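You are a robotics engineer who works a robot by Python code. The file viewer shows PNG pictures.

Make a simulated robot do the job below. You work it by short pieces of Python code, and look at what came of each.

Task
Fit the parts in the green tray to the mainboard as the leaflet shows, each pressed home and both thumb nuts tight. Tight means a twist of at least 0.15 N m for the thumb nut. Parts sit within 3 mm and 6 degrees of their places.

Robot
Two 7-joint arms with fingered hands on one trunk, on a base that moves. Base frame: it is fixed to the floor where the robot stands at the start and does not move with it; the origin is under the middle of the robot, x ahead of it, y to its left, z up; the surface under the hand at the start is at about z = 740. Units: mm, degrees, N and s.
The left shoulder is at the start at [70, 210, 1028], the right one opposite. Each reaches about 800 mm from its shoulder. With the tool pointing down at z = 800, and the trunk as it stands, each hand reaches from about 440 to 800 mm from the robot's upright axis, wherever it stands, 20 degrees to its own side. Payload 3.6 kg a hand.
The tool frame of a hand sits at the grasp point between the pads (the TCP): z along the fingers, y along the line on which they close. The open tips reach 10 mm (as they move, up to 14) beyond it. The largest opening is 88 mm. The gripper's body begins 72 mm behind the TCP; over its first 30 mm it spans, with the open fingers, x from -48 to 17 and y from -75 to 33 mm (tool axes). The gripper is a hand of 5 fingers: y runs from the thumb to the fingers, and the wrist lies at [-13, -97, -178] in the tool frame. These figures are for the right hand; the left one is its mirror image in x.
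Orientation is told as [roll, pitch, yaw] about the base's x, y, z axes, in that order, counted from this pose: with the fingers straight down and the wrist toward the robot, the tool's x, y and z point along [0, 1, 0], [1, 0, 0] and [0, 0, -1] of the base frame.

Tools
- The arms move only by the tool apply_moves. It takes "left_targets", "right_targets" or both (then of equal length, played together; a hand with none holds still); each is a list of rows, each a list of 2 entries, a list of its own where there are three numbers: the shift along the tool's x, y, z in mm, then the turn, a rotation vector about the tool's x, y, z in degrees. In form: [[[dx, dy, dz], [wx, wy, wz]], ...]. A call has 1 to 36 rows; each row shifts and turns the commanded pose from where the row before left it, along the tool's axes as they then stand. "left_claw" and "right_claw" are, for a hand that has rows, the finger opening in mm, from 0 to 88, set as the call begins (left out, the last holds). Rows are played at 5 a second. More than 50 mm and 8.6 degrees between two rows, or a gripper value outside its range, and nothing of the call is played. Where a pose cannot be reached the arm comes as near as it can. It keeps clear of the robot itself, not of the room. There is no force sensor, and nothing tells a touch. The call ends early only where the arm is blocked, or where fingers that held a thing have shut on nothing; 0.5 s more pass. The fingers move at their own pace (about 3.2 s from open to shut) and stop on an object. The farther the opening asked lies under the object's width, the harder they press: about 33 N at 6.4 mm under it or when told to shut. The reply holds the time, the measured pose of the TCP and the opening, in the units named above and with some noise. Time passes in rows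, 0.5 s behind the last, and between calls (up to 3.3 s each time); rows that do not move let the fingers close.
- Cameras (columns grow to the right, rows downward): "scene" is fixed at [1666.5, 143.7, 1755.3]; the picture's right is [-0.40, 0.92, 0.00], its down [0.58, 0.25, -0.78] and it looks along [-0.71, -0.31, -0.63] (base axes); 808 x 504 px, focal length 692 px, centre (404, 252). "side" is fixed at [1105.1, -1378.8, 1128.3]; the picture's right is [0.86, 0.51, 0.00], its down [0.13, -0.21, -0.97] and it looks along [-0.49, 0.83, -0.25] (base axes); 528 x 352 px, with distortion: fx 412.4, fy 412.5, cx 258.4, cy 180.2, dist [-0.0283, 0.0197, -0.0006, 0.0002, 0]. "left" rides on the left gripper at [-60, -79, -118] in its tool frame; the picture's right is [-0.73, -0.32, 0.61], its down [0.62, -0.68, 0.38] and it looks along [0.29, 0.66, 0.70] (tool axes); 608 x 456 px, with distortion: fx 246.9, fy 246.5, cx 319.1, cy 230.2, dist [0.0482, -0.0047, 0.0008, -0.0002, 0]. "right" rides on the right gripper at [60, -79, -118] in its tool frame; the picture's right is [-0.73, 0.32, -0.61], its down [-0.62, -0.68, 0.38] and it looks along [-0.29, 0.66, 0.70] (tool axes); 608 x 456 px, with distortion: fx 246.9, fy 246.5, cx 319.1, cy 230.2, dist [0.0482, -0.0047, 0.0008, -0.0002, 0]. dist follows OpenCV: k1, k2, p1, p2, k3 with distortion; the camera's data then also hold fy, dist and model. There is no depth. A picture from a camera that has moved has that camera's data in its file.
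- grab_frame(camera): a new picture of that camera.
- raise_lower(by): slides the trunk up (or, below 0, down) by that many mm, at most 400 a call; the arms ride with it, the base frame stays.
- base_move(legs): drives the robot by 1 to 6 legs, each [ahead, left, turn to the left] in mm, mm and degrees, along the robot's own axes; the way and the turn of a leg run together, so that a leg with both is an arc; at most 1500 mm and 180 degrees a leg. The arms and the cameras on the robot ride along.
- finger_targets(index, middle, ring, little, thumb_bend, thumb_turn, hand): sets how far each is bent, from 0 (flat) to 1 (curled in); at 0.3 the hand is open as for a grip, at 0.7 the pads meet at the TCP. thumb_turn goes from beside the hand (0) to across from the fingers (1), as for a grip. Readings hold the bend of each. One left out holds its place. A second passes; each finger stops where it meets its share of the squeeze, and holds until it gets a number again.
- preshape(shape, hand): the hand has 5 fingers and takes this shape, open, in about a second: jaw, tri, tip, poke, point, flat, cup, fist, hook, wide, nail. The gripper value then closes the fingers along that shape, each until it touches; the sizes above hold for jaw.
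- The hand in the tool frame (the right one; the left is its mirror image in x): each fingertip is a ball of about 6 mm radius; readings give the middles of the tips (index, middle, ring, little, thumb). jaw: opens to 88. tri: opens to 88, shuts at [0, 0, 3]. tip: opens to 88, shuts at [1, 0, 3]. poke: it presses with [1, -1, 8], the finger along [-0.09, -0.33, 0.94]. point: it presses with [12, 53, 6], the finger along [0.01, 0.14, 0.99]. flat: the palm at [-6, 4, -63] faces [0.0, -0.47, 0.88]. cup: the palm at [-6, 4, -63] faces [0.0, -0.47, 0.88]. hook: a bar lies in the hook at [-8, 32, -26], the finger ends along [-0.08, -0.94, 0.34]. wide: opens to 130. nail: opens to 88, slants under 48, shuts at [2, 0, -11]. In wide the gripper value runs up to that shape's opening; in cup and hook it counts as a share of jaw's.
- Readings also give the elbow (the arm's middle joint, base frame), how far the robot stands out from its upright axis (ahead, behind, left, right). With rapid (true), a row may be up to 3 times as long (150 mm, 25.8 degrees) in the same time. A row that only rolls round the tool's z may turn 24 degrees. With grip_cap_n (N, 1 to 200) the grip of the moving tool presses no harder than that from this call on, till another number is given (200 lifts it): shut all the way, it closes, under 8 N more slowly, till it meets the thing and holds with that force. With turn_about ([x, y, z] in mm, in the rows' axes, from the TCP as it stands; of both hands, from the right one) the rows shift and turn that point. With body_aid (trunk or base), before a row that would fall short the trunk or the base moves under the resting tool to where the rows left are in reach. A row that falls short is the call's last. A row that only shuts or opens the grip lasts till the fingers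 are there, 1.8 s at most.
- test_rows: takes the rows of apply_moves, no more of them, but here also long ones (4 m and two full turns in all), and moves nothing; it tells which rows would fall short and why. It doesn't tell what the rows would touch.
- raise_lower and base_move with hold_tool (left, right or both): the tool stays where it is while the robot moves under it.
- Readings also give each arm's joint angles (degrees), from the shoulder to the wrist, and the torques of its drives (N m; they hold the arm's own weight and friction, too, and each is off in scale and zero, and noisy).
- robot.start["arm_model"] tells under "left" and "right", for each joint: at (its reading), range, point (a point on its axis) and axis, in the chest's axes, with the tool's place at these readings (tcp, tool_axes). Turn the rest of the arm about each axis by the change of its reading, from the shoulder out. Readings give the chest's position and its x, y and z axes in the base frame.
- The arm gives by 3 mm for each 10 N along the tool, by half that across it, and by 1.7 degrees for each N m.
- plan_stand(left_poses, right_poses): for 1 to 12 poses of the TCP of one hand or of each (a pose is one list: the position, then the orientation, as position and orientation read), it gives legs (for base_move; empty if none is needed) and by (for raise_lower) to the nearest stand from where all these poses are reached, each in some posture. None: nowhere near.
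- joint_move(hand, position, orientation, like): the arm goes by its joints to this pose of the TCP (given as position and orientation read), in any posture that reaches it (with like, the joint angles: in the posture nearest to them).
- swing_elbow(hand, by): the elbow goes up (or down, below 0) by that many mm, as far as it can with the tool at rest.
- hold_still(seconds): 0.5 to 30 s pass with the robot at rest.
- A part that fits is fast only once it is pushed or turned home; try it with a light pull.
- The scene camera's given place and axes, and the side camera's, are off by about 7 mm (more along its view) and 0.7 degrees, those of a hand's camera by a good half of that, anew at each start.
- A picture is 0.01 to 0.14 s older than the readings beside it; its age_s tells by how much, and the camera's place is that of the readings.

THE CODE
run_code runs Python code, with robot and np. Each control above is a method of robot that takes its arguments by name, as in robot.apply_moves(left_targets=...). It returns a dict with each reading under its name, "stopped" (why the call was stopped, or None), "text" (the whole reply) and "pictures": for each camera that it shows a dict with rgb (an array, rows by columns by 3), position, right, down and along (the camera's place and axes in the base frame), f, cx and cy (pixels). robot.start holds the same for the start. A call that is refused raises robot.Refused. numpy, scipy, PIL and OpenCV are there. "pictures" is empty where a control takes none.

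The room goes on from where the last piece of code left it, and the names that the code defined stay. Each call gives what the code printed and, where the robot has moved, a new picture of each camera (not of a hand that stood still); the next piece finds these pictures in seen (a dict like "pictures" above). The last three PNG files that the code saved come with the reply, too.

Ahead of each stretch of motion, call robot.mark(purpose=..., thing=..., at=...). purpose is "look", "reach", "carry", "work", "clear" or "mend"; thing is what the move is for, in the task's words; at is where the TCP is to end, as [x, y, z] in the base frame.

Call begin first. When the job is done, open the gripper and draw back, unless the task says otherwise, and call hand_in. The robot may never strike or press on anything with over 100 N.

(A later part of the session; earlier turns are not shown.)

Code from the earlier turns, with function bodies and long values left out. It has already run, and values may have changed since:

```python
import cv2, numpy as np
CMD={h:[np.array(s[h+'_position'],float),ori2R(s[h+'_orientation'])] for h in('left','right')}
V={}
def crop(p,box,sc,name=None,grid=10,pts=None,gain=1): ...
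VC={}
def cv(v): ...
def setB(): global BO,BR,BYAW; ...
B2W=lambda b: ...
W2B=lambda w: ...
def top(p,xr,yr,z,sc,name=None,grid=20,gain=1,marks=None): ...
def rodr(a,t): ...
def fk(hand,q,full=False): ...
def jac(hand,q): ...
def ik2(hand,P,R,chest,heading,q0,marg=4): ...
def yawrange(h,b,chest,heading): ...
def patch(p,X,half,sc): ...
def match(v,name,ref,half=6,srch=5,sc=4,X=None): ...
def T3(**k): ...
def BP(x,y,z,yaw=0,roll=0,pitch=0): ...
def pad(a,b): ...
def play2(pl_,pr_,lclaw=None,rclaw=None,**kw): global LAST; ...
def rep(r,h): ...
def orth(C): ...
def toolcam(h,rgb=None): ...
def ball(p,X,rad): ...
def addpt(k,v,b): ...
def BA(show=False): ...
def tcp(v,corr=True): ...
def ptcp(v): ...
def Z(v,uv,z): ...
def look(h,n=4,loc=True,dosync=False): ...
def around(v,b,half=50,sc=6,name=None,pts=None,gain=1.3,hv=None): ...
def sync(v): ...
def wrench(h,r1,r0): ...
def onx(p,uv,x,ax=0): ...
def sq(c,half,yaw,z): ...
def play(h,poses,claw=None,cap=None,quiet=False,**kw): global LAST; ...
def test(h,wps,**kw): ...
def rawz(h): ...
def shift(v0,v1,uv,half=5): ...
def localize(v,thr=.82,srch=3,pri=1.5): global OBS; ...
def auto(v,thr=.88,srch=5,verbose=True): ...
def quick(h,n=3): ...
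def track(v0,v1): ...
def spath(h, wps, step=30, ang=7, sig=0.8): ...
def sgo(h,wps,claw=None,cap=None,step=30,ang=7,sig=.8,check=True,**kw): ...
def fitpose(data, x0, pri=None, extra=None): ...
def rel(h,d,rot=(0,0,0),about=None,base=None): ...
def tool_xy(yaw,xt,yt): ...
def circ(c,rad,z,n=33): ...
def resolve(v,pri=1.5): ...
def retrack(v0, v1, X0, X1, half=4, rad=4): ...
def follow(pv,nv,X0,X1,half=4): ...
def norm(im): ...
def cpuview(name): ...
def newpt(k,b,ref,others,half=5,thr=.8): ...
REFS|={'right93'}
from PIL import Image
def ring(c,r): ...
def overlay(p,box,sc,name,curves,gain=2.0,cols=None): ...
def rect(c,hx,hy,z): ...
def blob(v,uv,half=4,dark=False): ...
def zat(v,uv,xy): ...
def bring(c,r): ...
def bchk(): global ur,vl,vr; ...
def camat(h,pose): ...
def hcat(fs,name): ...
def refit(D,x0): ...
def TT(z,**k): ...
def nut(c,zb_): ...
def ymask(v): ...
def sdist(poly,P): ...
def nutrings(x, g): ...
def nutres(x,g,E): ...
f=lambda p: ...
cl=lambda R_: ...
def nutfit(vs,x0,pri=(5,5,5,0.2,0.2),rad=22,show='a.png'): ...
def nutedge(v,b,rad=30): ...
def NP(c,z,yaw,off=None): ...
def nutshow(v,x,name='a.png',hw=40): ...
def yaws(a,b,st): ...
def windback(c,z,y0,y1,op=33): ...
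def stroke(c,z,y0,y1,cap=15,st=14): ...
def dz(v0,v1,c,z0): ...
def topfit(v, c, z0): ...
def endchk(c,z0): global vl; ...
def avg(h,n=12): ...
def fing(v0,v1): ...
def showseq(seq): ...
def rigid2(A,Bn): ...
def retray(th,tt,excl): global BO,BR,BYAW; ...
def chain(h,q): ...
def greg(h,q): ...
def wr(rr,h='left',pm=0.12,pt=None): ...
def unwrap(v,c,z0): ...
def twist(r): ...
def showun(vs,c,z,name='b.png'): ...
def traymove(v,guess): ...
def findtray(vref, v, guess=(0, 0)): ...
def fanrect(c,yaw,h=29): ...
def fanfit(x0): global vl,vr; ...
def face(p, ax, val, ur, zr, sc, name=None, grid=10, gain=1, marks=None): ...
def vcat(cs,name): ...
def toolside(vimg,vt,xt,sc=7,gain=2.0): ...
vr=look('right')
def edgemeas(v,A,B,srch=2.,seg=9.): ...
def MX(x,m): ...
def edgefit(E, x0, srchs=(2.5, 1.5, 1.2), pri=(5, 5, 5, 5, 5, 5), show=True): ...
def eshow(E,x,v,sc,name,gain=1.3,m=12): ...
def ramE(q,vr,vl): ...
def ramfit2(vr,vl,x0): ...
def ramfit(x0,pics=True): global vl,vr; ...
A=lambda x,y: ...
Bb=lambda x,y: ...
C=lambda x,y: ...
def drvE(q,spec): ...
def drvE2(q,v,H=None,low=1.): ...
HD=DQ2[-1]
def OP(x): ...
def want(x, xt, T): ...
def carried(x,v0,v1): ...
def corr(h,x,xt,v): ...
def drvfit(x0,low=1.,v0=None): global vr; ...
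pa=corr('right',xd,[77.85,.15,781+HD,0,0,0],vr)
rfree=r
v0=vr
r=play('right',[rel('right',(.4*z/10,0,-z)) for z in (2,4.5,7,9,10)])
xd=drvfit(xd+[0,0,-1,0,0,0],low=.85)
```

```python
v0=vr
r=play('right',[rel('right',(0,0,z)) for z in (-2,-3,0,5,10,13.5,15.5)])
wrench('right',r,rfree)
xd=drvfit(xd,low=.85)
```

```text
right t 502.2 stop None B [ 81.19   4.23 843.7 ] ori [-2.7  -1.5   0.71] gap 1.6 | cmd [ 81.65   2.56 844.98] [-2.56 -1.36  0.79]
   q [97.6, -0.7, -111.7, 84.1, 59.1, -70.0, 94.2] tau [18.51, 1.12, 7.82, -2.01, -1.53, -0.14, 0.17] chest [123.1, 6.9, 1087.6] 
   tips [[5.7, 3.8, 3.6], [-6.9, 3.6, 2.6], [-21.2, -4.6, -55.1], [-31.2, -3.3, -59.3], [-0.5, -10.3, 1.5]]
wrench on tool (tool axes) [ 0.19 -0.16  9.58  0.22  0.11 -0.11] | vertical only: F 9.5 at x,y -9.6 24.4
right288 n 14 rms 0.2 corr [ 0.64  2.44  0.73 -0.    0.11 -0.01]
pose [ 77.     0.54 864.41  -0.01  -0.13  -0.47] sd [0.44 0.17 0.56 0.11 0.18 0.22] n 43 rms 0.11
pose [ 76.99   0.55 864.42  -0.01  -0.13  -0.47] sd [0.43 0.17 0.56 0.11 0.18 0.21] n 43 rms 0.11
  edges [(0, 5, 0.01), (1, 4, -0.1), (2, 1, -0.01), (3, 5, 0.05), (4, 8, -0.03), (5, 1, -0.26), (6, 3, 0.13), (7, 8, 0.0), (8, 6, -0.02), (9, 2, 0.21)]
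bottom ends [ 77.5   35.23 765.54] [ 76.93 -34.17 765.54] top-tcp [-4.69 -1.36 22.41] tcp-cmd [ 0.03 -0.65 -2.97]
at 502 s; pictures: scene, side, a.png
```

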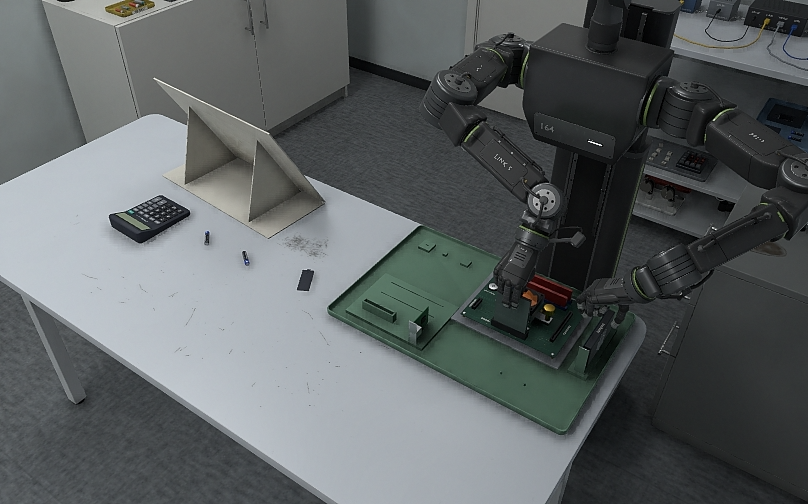

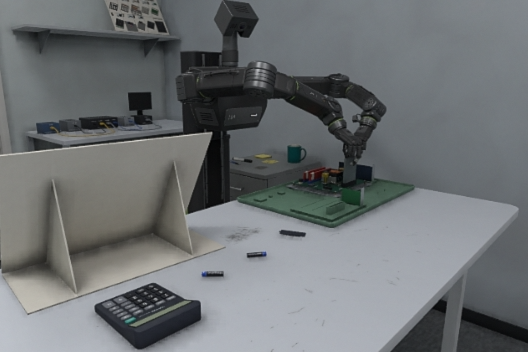

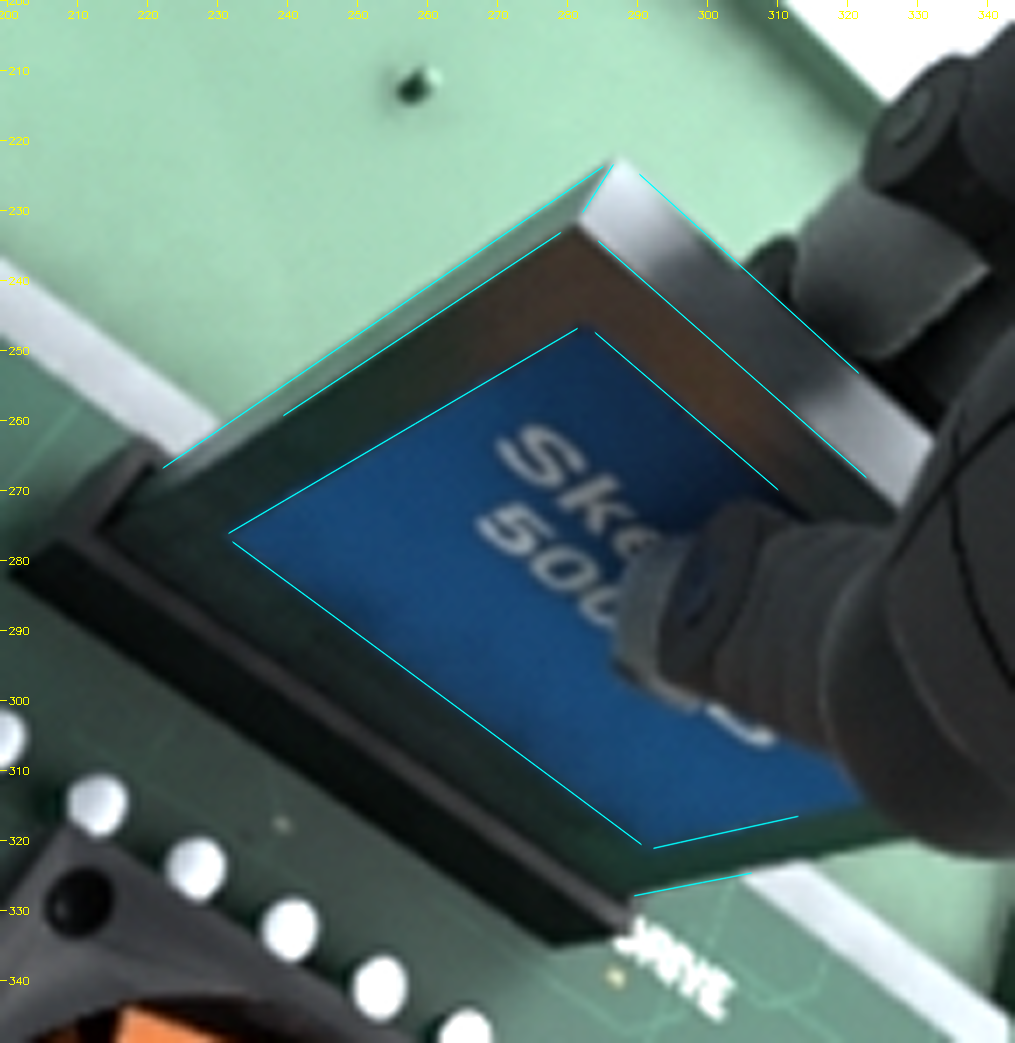

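```python
vs=['left184','right211','right212','right210']
cs=[top(v,(25,75),(-105,-75),773,14,gain=2.2,grid=10) for v in vs]
Image.fromarray(np.hstack(cs)).save('a.png')
vs=['left150','right214','right281','left209','right122']
cs=[top(v,(-45,68),(70,96),773,12,gain=2.2,grid=10) for v in vs]
Image.fromarray(np.hstack(cs)).save('b.png')
for v in ['left184','right211','right212','right210']+vs: print(v,W2B(cv(v)['position']).round(0))
up=rel('right',(0,0,38))
test('right',[up,BP(173,-151,850,90),BP(173,-151,790,90),BP(173,-151,825,90),BP(50,-90,825,90),BP(50,-90,790,90)])
```

```text
left184 [  49. -146.  925.]
right211 [-46. -91. 892.]
right212 [-43. -92. 902.]
right210 [-110. -250.  948.]
left150 [ 32. 149. 918.]
right214 [-63.  55. 933.]
right281 [ -1.  51. 981.]
left209 [-48. 229. 945.]
right122 [-72.  39. 904.]
22 every row is in reach
at 502 s; pictures: scene, side, a.png, b.png
```

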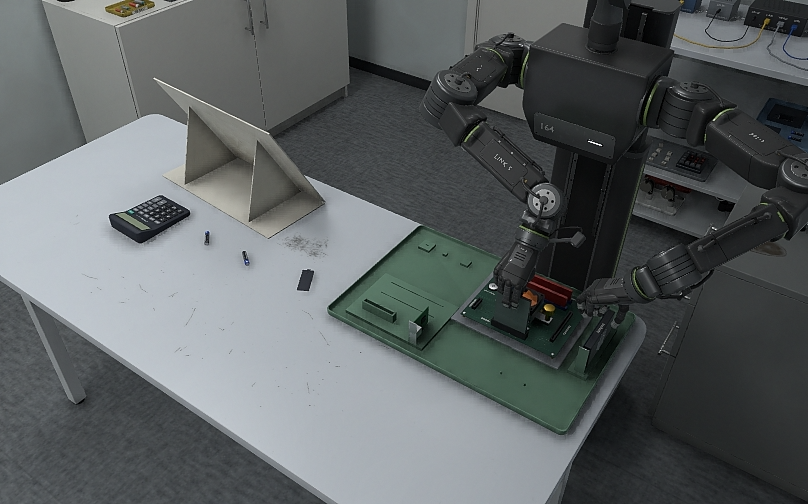

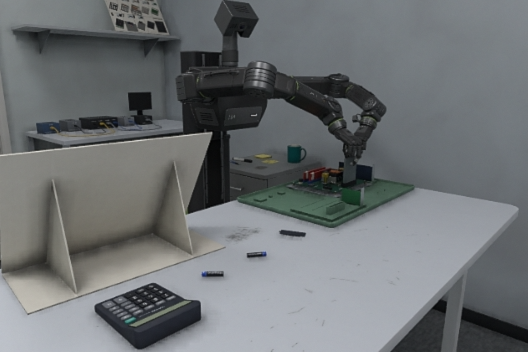

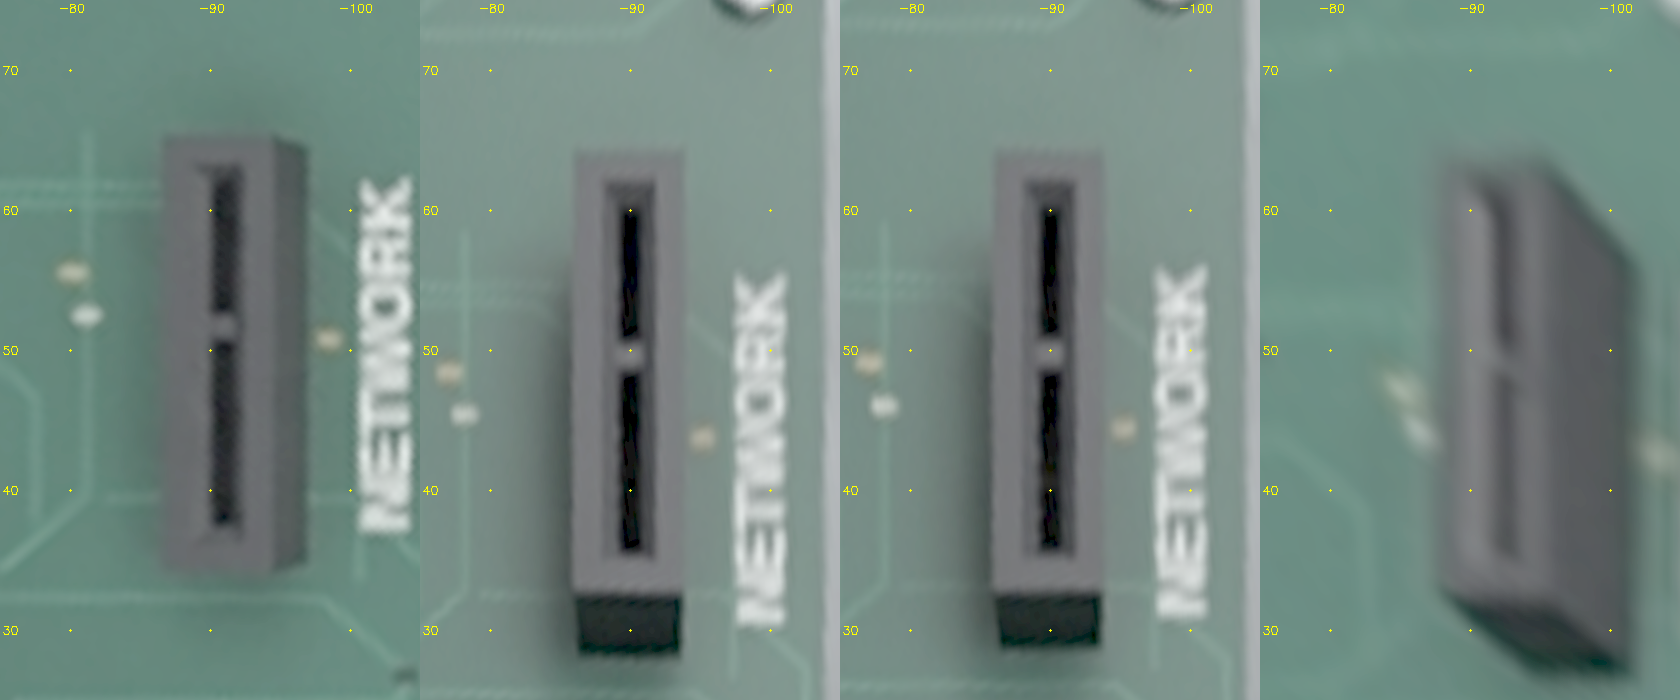

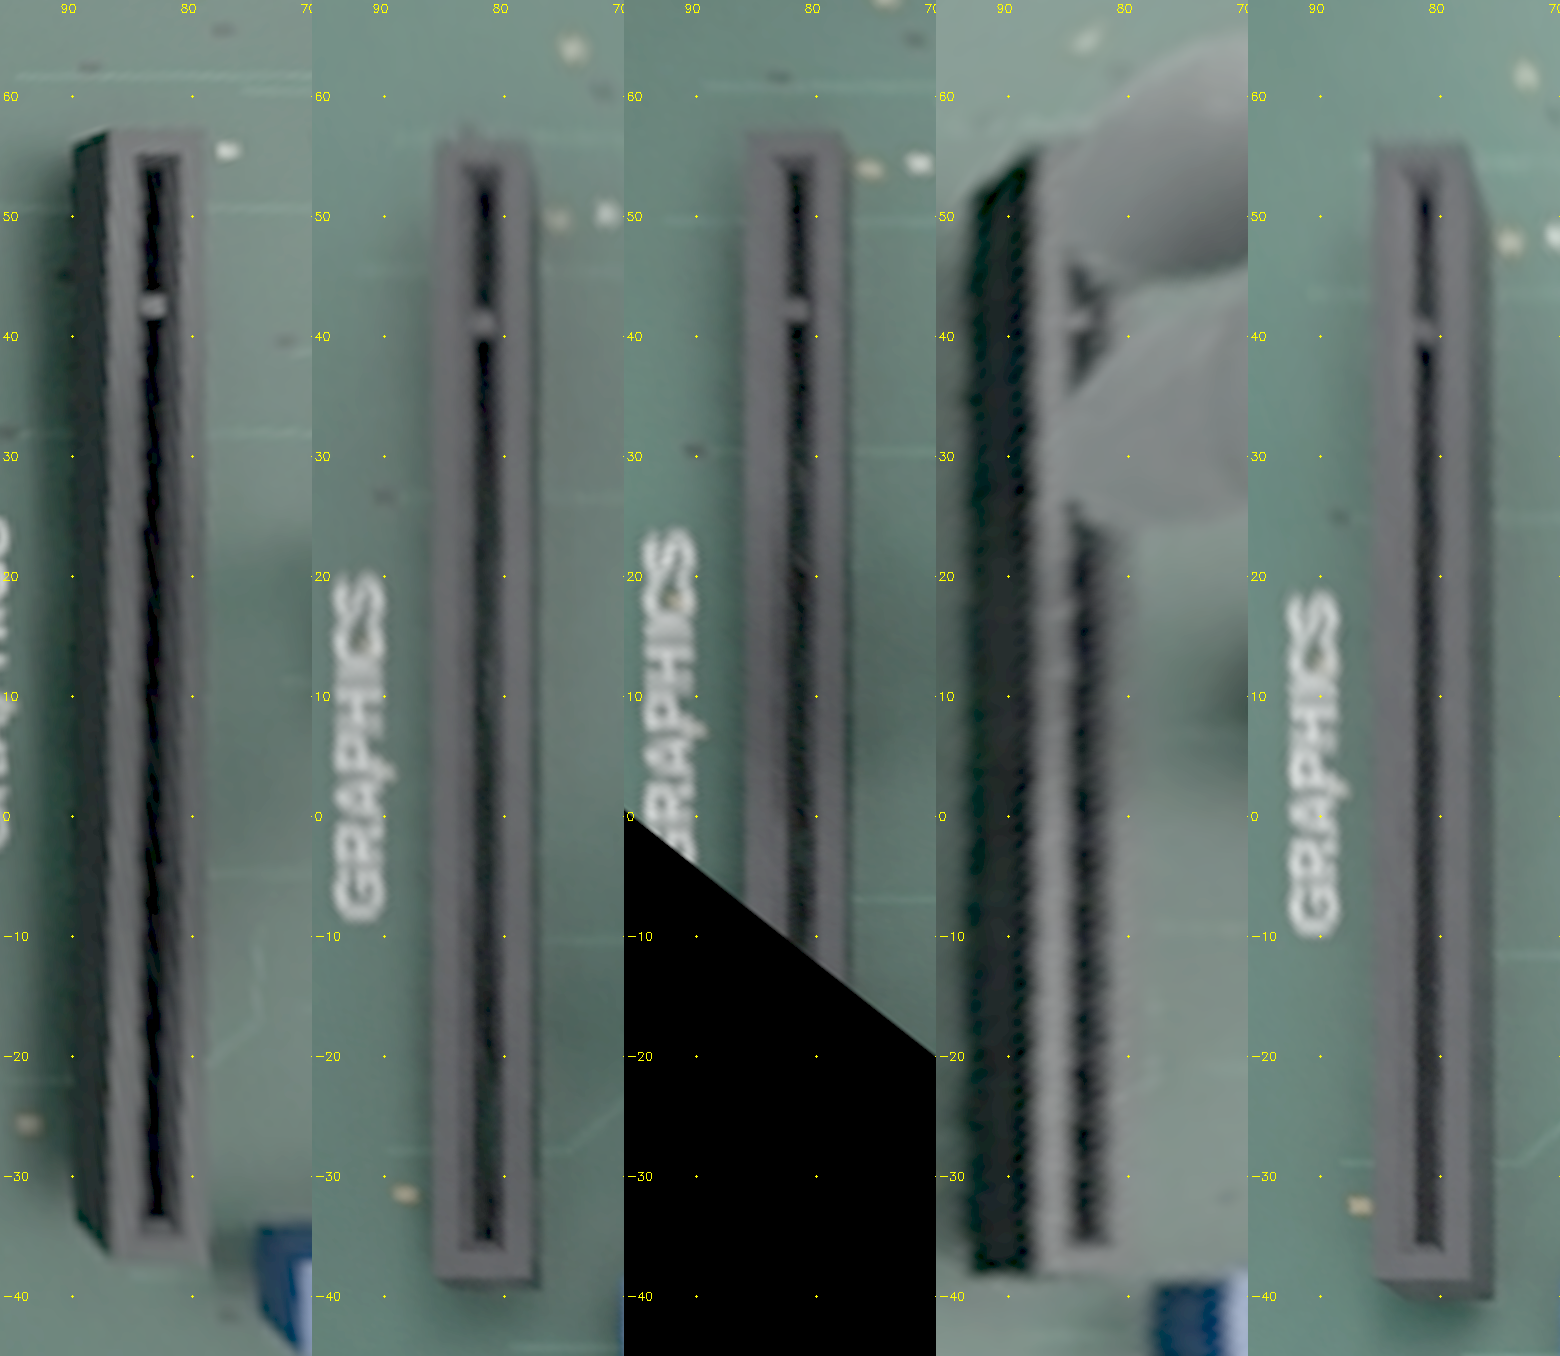

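```python
VC['right277']=np.zeros(6)
p=dict(cv('right277'));p['position']=p['position']-BR@np.array([1.0,2.7,1.9])
cs=[face('right210',1,-152.2,(130,220),(740,825),7,gain=1.5),face(p,1,-152.2,(130,220),(740,825),7,gain=1.5),face('right212',1,-150.8,(130,220),(740,825),7,gain=1.7)]
cs2=[face('right281',1,-150.8,(130,220),(740,825),7,gain=1.7),face('left187',1,-149.1,(130,220),(740,825),7,gain=1.7),top(p,(130,215),(-195,-105),796.5,7,gain=1.5,grid=10)]
vcat([np.hstack(cs),np.hstack(cs2)],'a.png')
```

```text
at 502 s; pictures: a.png
```

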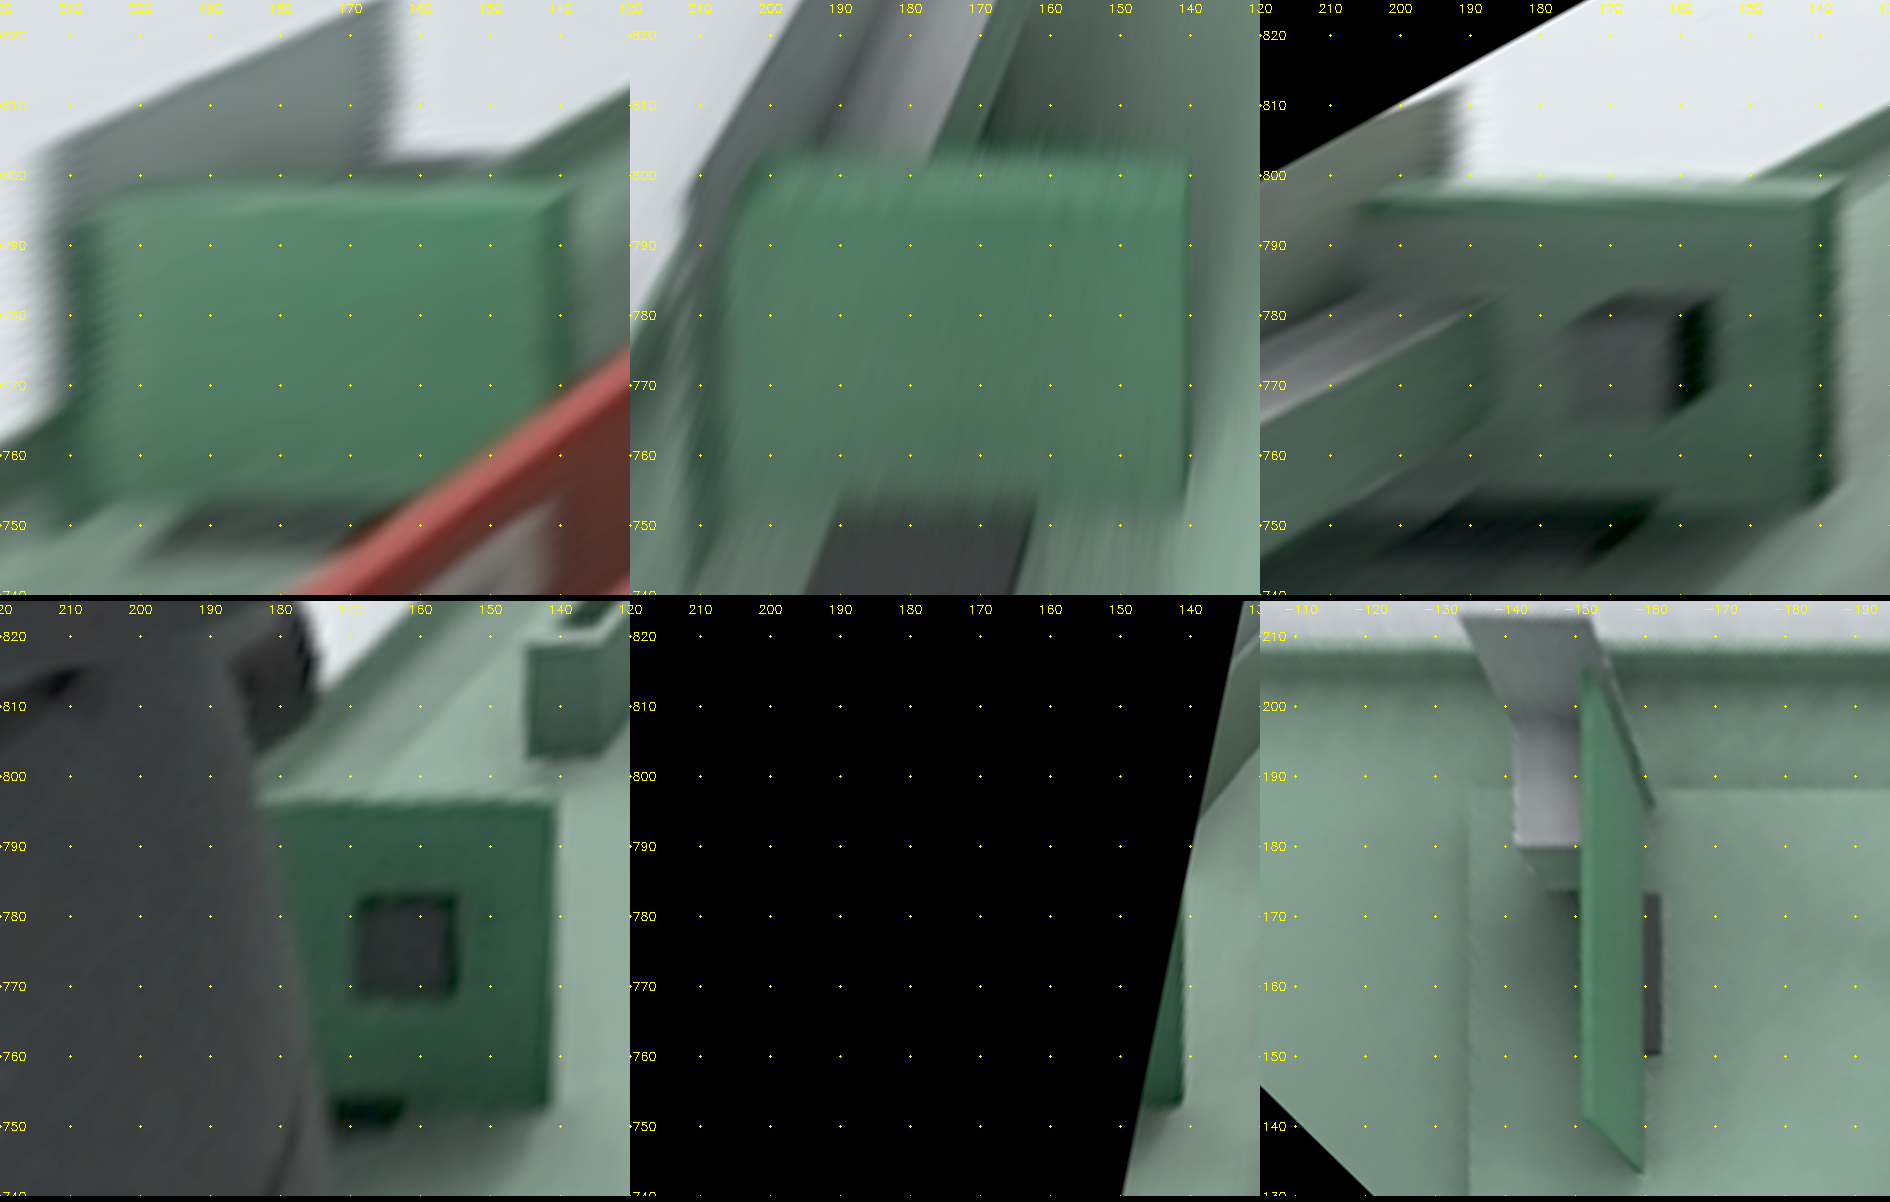

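```python
robot.mark(purpose='clear',thing='drive',at=B2W(np.array([79,0,886])).tolist())
play('right',[rel('right',(-.5,0,-2.6)),rel('right',(-1.5,0,-2.6)),rel('right',(-3,0,-2)),rel('right',(-3.5,0,4)),rel('right',(-3.5,0,14)),rel('right',(-3.5,0,26)),rel('right',(-3.5,-2,36)),rel('right',(-2,-8,44))],claw=20,quiet=True)
robot.mark(purpose='reach',thing='network card',at=B2W(np.array([172,-149.5,792])).tolist())
sgo('right',[BP(95,-50,892,18),BP(172,-149,845,90),BP(172,-149,812,90)],step=30,ang=8)
g0=quick('right');VC[g0]=np.zeros(6)
crop(V[g0],(190,190,370,360),6,'a.png',gain=1.4);
```

```text
right t 508.3 stop None B [ 171.96 -148.12  812.4 ] ori [-0.1   0.4  90.01] gap 22.3 | cmd [ 172. -149.  812.] [ 0.  0. 90.]
   q [79.1, 9.7, -84.3, 32.0, 116.8, -71.1, -76.8] tau [17.62, 0.2, 3.36, 1.87, 0.57, 0.18, 0.12] chest [122.5, 4.7, 1090.4] 
   tips [[6.9, 15.3, 2.9], [-6.3, 15.9, 3.7], [-21.0, -6.0, -47.3], [-30.8, -7.8, -52.2], [-0.2, -16.9, 1.9]]
at 508 s; pictures: scene, right, side, a.png
```

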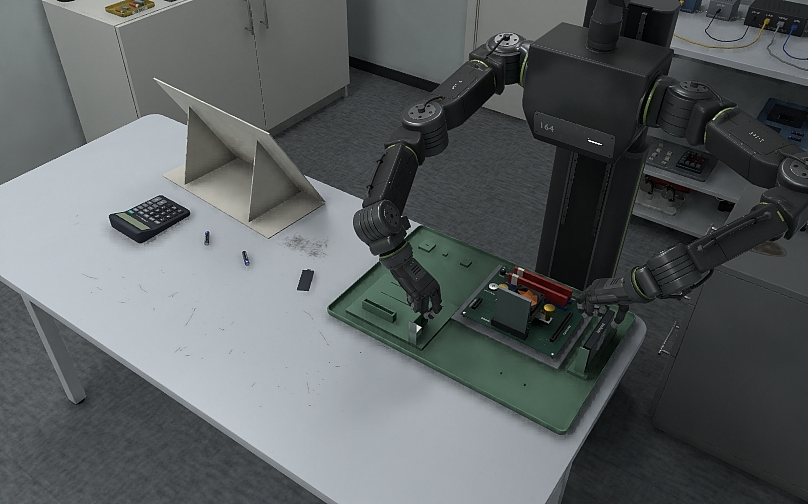

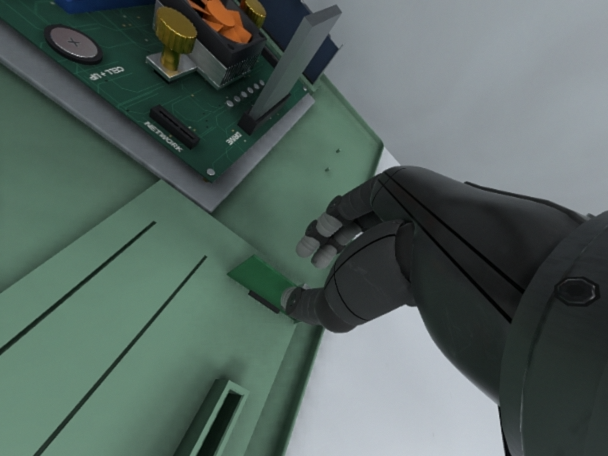

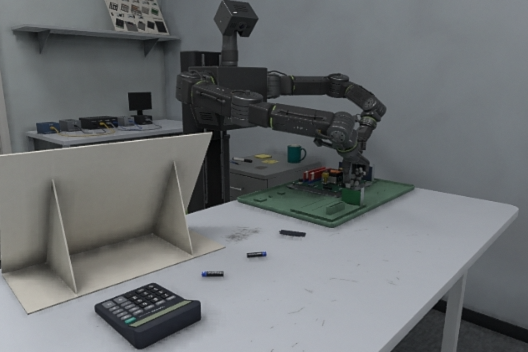

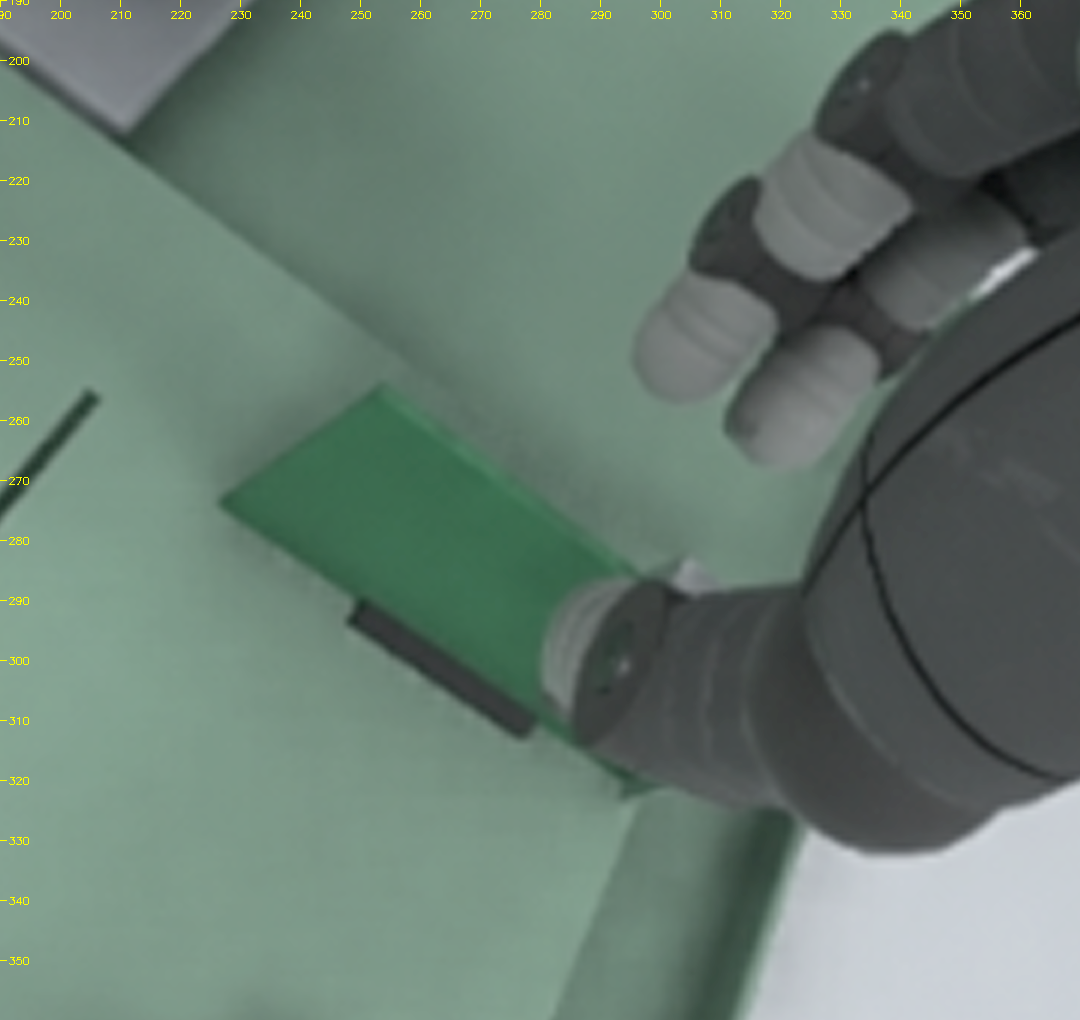

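```python
localize(g0,srch=7,pri=3);ptcp(g0)
def netD(q):
    a,b,H=q;t=.8
    return {'topn':((a+1,-t,0),(b-2,-t,0)),'topf':((a+1,t,0),(b-2,t,0)),'endn':((a,-t,-1.5),(a,-t,-H+1.5)),'endf':((a,t,-1.5),(a,t,-H+1.5)),'botn':((a+1,-t,-H),(-16,-t,-H)),'botf':((a+1,t,-H),(-16,t,-H)),'botn2':((16,-t,-H),(b-2,-t,-H))}
def mkE(D,spec):
    E=[]
    for v,ks in spec.items():
        for k in ks:
            k,t0,t1=(k,0,1) if isinstance(k,str) else k
            A,B=map(np.array,D[k]);E.append((v,A+t0*(B-A),A+t1*(B-A)))
    return E
spec={g0:[('topf',0,.5),'endf','botn'],'right212':['topn','endn'],'right211':['topn','endn'],'right281':[('topn',0,.55),'endn','botf']}
xn=edgefit(lambda q:mkE(netD([-35.4,29.3,q[0]]),spec),[176.7,-151.5,796.5,0,0,0,43.7],srchs=(2.5,1.5,1.2,1.),pri=[5,5,5,2,1,1,2])
eshow(mkE(netD([-35.4,29.3,xn[6]]),spec),xn,g0,10,'a.png',m=25);print(xn[:3]-W2B(tcp(g0)[0]))
face(g0,1,xn[1]-.8,(130,220),(740,810),9,'b.png',gain=1.4);
```

```text
right289 n 19 rms 0.19 corr [-1.18  1.11  0.78 -0.04  0.05  0.05]
right289 raw [ 170.7  -148.08  813.73] [-0.15  0.31 90.01] minus cmd [-1.3   0.92  1.73]
right289 vis [ 170.91 -148.75  812.09] [-0.16  0.29 89.93] minus cmd [-1.09  0.25  0.09]
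pose [ 176.44 -151.61  795.82   -0.34   -0.69   -0.64   43.91] sd [0.22 0.14 0.2  0.23 0.49 0.3  0.39] n 34 rms 0.29
  edges [(0, 5, 0.05), (1, 3, -0.01), (2, 2, 0.02), (3, 4, 0.5), (4, 5, 0.0), (5, 4, -0.4), (6, 5, 0.15), (7, 2, 0.14), (8, 3, -0.14), (9, 1, 0.05)]
[  5.53  -2.86 -16.27]
at 508 s; pictures: a.png, b.png
```

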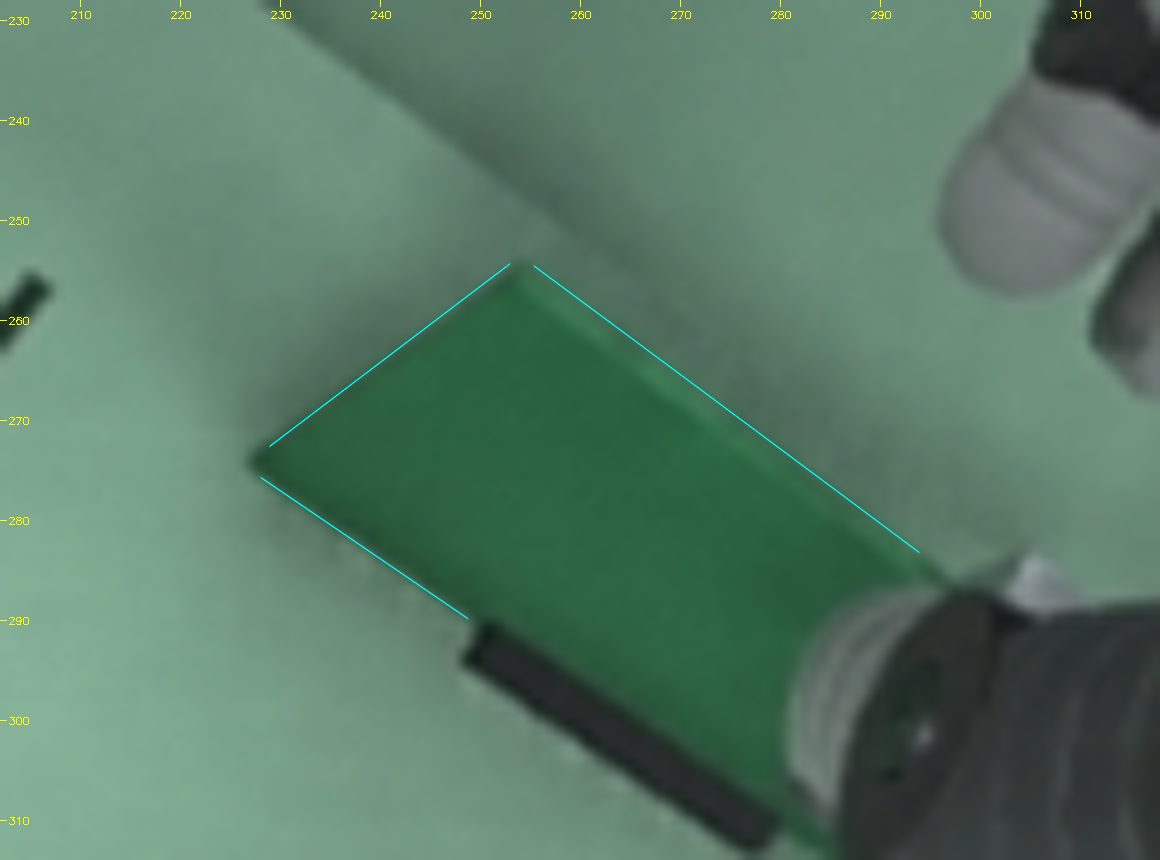

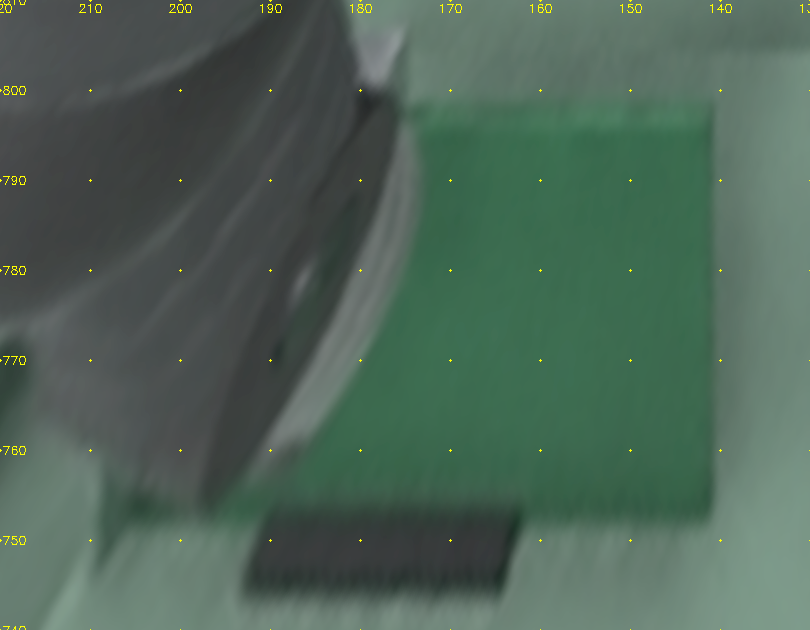

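```python
REFS.add(g0)
sgo('right',[rel('right',(1.0,-1.3,-8)),rel('right',(1.0,-1.3,-20.8))],step=12,quiet=True)
g1=quick('right');localize(g1,srch=7,pri=3);ptcp(g1)
rg=play('right',[CMD['right']]*6,claw=0,cap=18)
g1b=quick('right')
robot.mark(purpose='carry',thing='network card',at=B2W(np.array([45,-88.5,811])).tolist())
r=sgo('right',[rel('right',(0,0,20))],step=8)
wrench('right',r,rg)
g2=quick('right');localize(g2,srch=7,pri=3);ptcp(g2)
for i,g in enumerate([g1,g1b,g2]): crop(V[g],(220,215,350,335),5,f't{i}.png',gain=1.5)
hcat([f't{i}.png' for i in range(3)],'a.png')
```

```text
right290 n 17 rms 0.23 corr [-1.84  0.13  0.79 -0.    0.16  0.08]
right290 raw [ 173.63 -149.48  793.81] [-0.14  0.39 89.98] minus cmd [0.63 0.82 2.61]
right290 vis [ 172.88 -149.53  792.31] [-0.19  0.27 89.86] minus cmd [-0.12  0.77  1.11]
right t 512.3 stop None B [ 172.91 -148.74  792.2 ] ori [-0.2   0.4  89.91] gap 0.0 | cmd [ 173.  -150.3  791.2] [ 0.  0. 90.]
   q [77.3, 6.5, -83.3, 25.0, 116.6, -71.6, -81.2] tau [17.54, -0.24, 2.8, 1.51, 0.52, 0.36, 0.09] chest [122.3, 4.8, 1090.4] 
   tips [[5.0, 5.2, 3.3], [-11.3, 4.7, 3.2], [-21.5, -5.3, -53.8], [-30.7, -5.6, -57.7], [-1.5, -3.9, 1.9]]
right t 513.5 stop None B [ 171.3  -148.37  813.3 ] ori [-0.2   0.4  89.91] gap 0.0 | cmd [ 173.  -150.3  811.2] [ 0.  0. 90.]
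   q [78.8, 9.7, -83.2, 32.0, 115.6, -71.4, -76.6] tau [17.78, 0.23, 3.54, 1.99, 0.69, 0.06, 0.13] chest [122.5, 4.7, 1090.4] 
   tips [[4.9, 4.1, 3.4], [-5.7, 4.1, 2.1], [-21.0, -4.4, -54.3], [-30.4, -5.4, -58.9], [-0.2, -3.3, 1.1]]
wrench on tool (tool axes) [-10.95   2.27   3.42   0.18   1.7   -0.92] | vertical only: F 1.6 at x,y 122.0 -46.8
right292 n 19 rms 0.19 corr [-2.13  1.1   0.89 -0.04  0.13 -0.04]
right292 raw [ 171.33 -148.45  814.69] [-0.12  0.39 89.89] minus cmd [-1.67  1.85  3.49]
right292 vis [ 171.06 -149.26  812.56] [-0.25  0.34 89.85] minus cmd [-1.94  1.04  1.36]
at 514 s; pictures: scene, right, side, t1.png, t2.png, a.png
```

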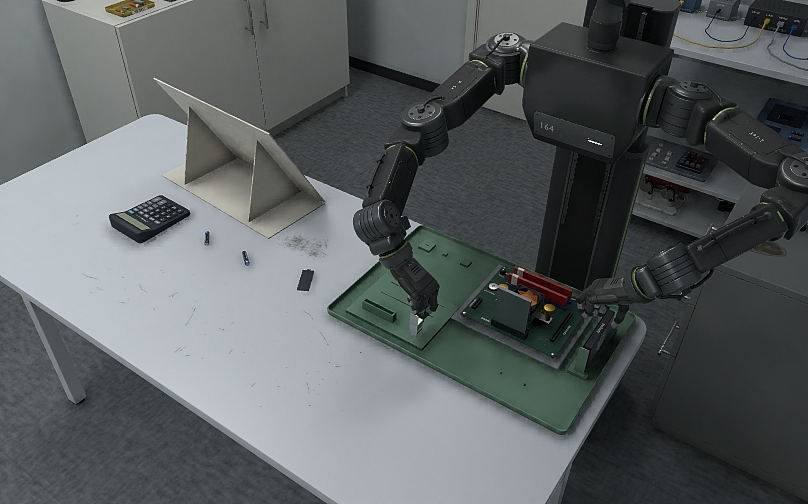

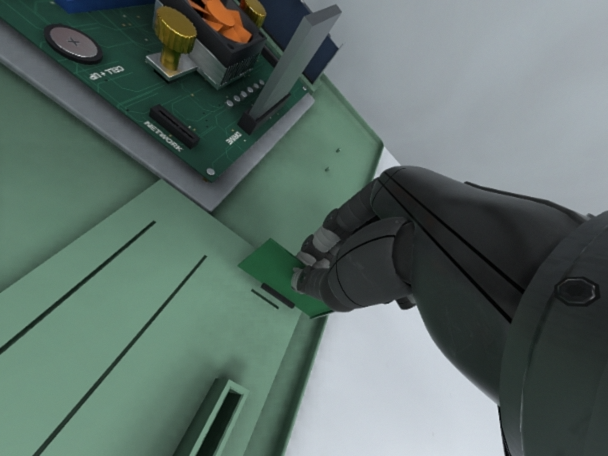

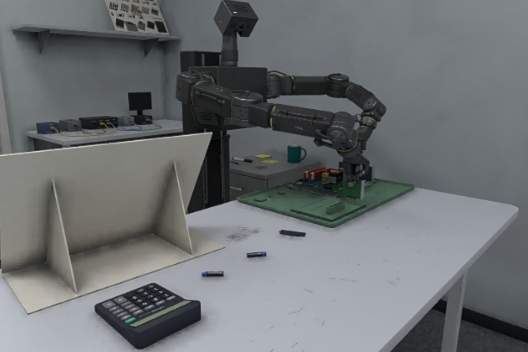

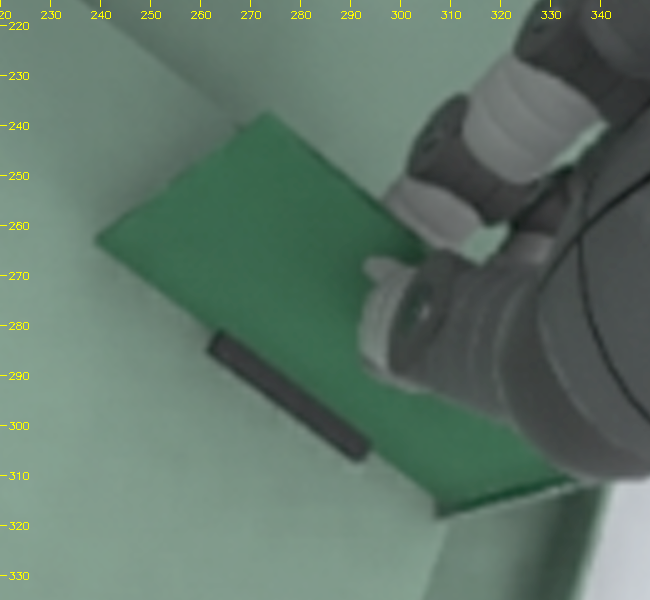

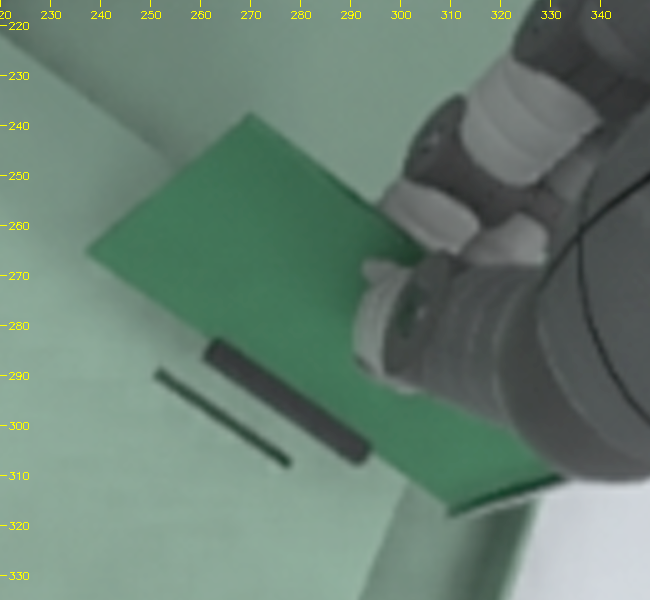

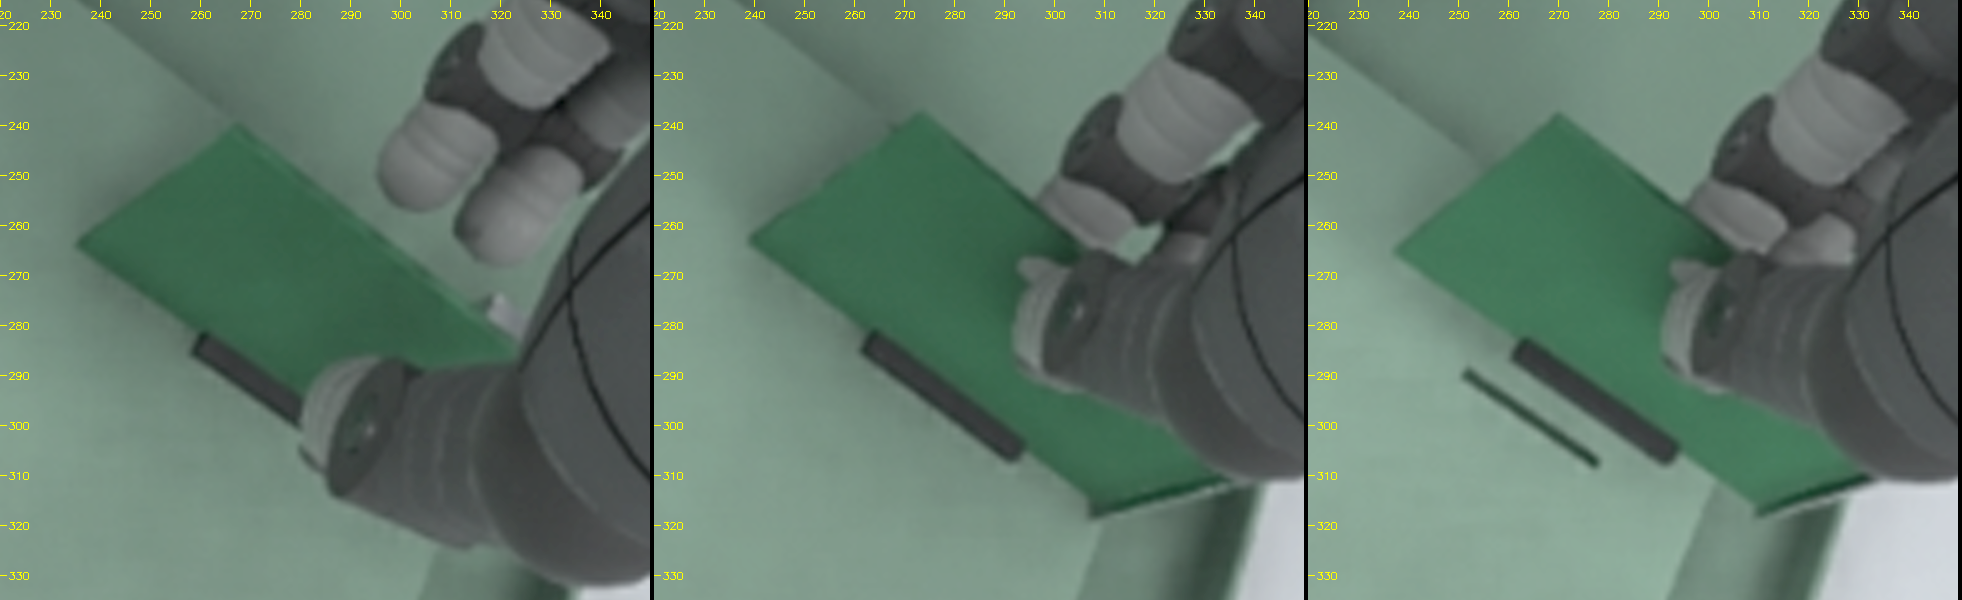

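```python
def netD(q):
    H,fx0,fx1,fy,fz0,fz1,b,by,bz=q;t=.8;a=-35.4
    return {'topn':((a+1,-t,0),(b-2,-t,0)),'topf':((a+1,t,0),(b-2,t,0)),'endn':((a,-t,-1.5),(a,-t,-H+1.5)),'endf':((a,t,-1.5),(a,t,-H+1.5)),'botn':((a+1,-t,-H),(-16.5,-t,-H)),'botf':((a+1,t,-H),(-16,t,-H)),'botn2':((16,-t,-H),(b-3,-t,-H)),
      'fin':((fx0+1,-t,fz0),(fx1-1,-t,fz0)),'fout':((fx0+1,-fy,fz1),(fx1-1,-fy,fz1)),'f0':((fx0,-t-.6,fz1),(fx0,-fy+.6,fz1)),'f1':((fx1,-t-.6,fz0),(fx1,-fy+.6,fz0)),
      'foutL':((fx0+1,fy,fz1),(fx1-1,fy,fz1)),'br':((b,-t,-H+2),(b,-t,-H+20)),'brO':((b+.8,-by,-H+2),(b+.8,-by,-H+20))}
NQ=[43.9,-14.3,14.3,3.8,-42.3,-44.3,29.3,2,10]
spec={g0:[('topf',0,.5),'endf','botn','fin','fout','f0','f1'],g1:[('topf',0,.55),'endf','botn',('fin',0,.55),('fout',0,.6),'f0'],'right212':['topn','endn',('foutL',0,.8)],'right211':['topn','endn'],'right281':[('topn',0,.55),'endn','botf'],'right228':['fout','f1']}
xn=edgefit(lambda q:mkE(netD(q),spec),np.r_[xn[:6],NQ],srchs=(1.5,1.2,1.),pri=[5,5,5,2,1,1]+[.7]*9)
eshow(mkE(netD(xn[6:]),spec),xn,g1,10,'a.png',m=15);NQ=xn[6:].copy();print('top-tcp at grasp',xn[:3]-W2B(tcp(g1)[0]))
top(g2,(155,200),(-162,-140),751.5,20,'b.png',gain=1.2,grid=5);
```

```text
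pose [ 176.65 -151.56  795.67   -0.39   -0.29   -0.51   44.04  -14.55   13.19    3.65  -41.46  -44.46   29.3     2.     10.  ] sd [0.15 0.11 0.15 0.17 0.33 0.2  0.29 0.24 0.4  0.21 0.34 0.45 0.7  0.7  0.7 ] n 64 rms 0.28
  edges [(0, 5, 0.07), (1, 3, -0.11), (2, 2, 0.08), (3, 3, 0.1), (4, 3, 0.03), (5, 1, -0.03), (6, 1, -0.21), (7, 6, -0.01), (8, 4, 0.15), (9, 2, -0.09), (10, 2, -0.07), (11, 2, -0.12), (12, 1, -0.0), (13, 5, 0.48), (14, 5, -0.03), (15, 1, -0.33), (16, 4, -0.57), (17, 5, 0.12), (18, 2, 0.1), (19, 3, -0.12), (20, 1, 0.01), (21, 2, -0.0), (22, 1, 0.15)]
top-tcp at grasp [ 3.77 -2.03  3.35]
at 514 s; pictures: a.png, b.png
```

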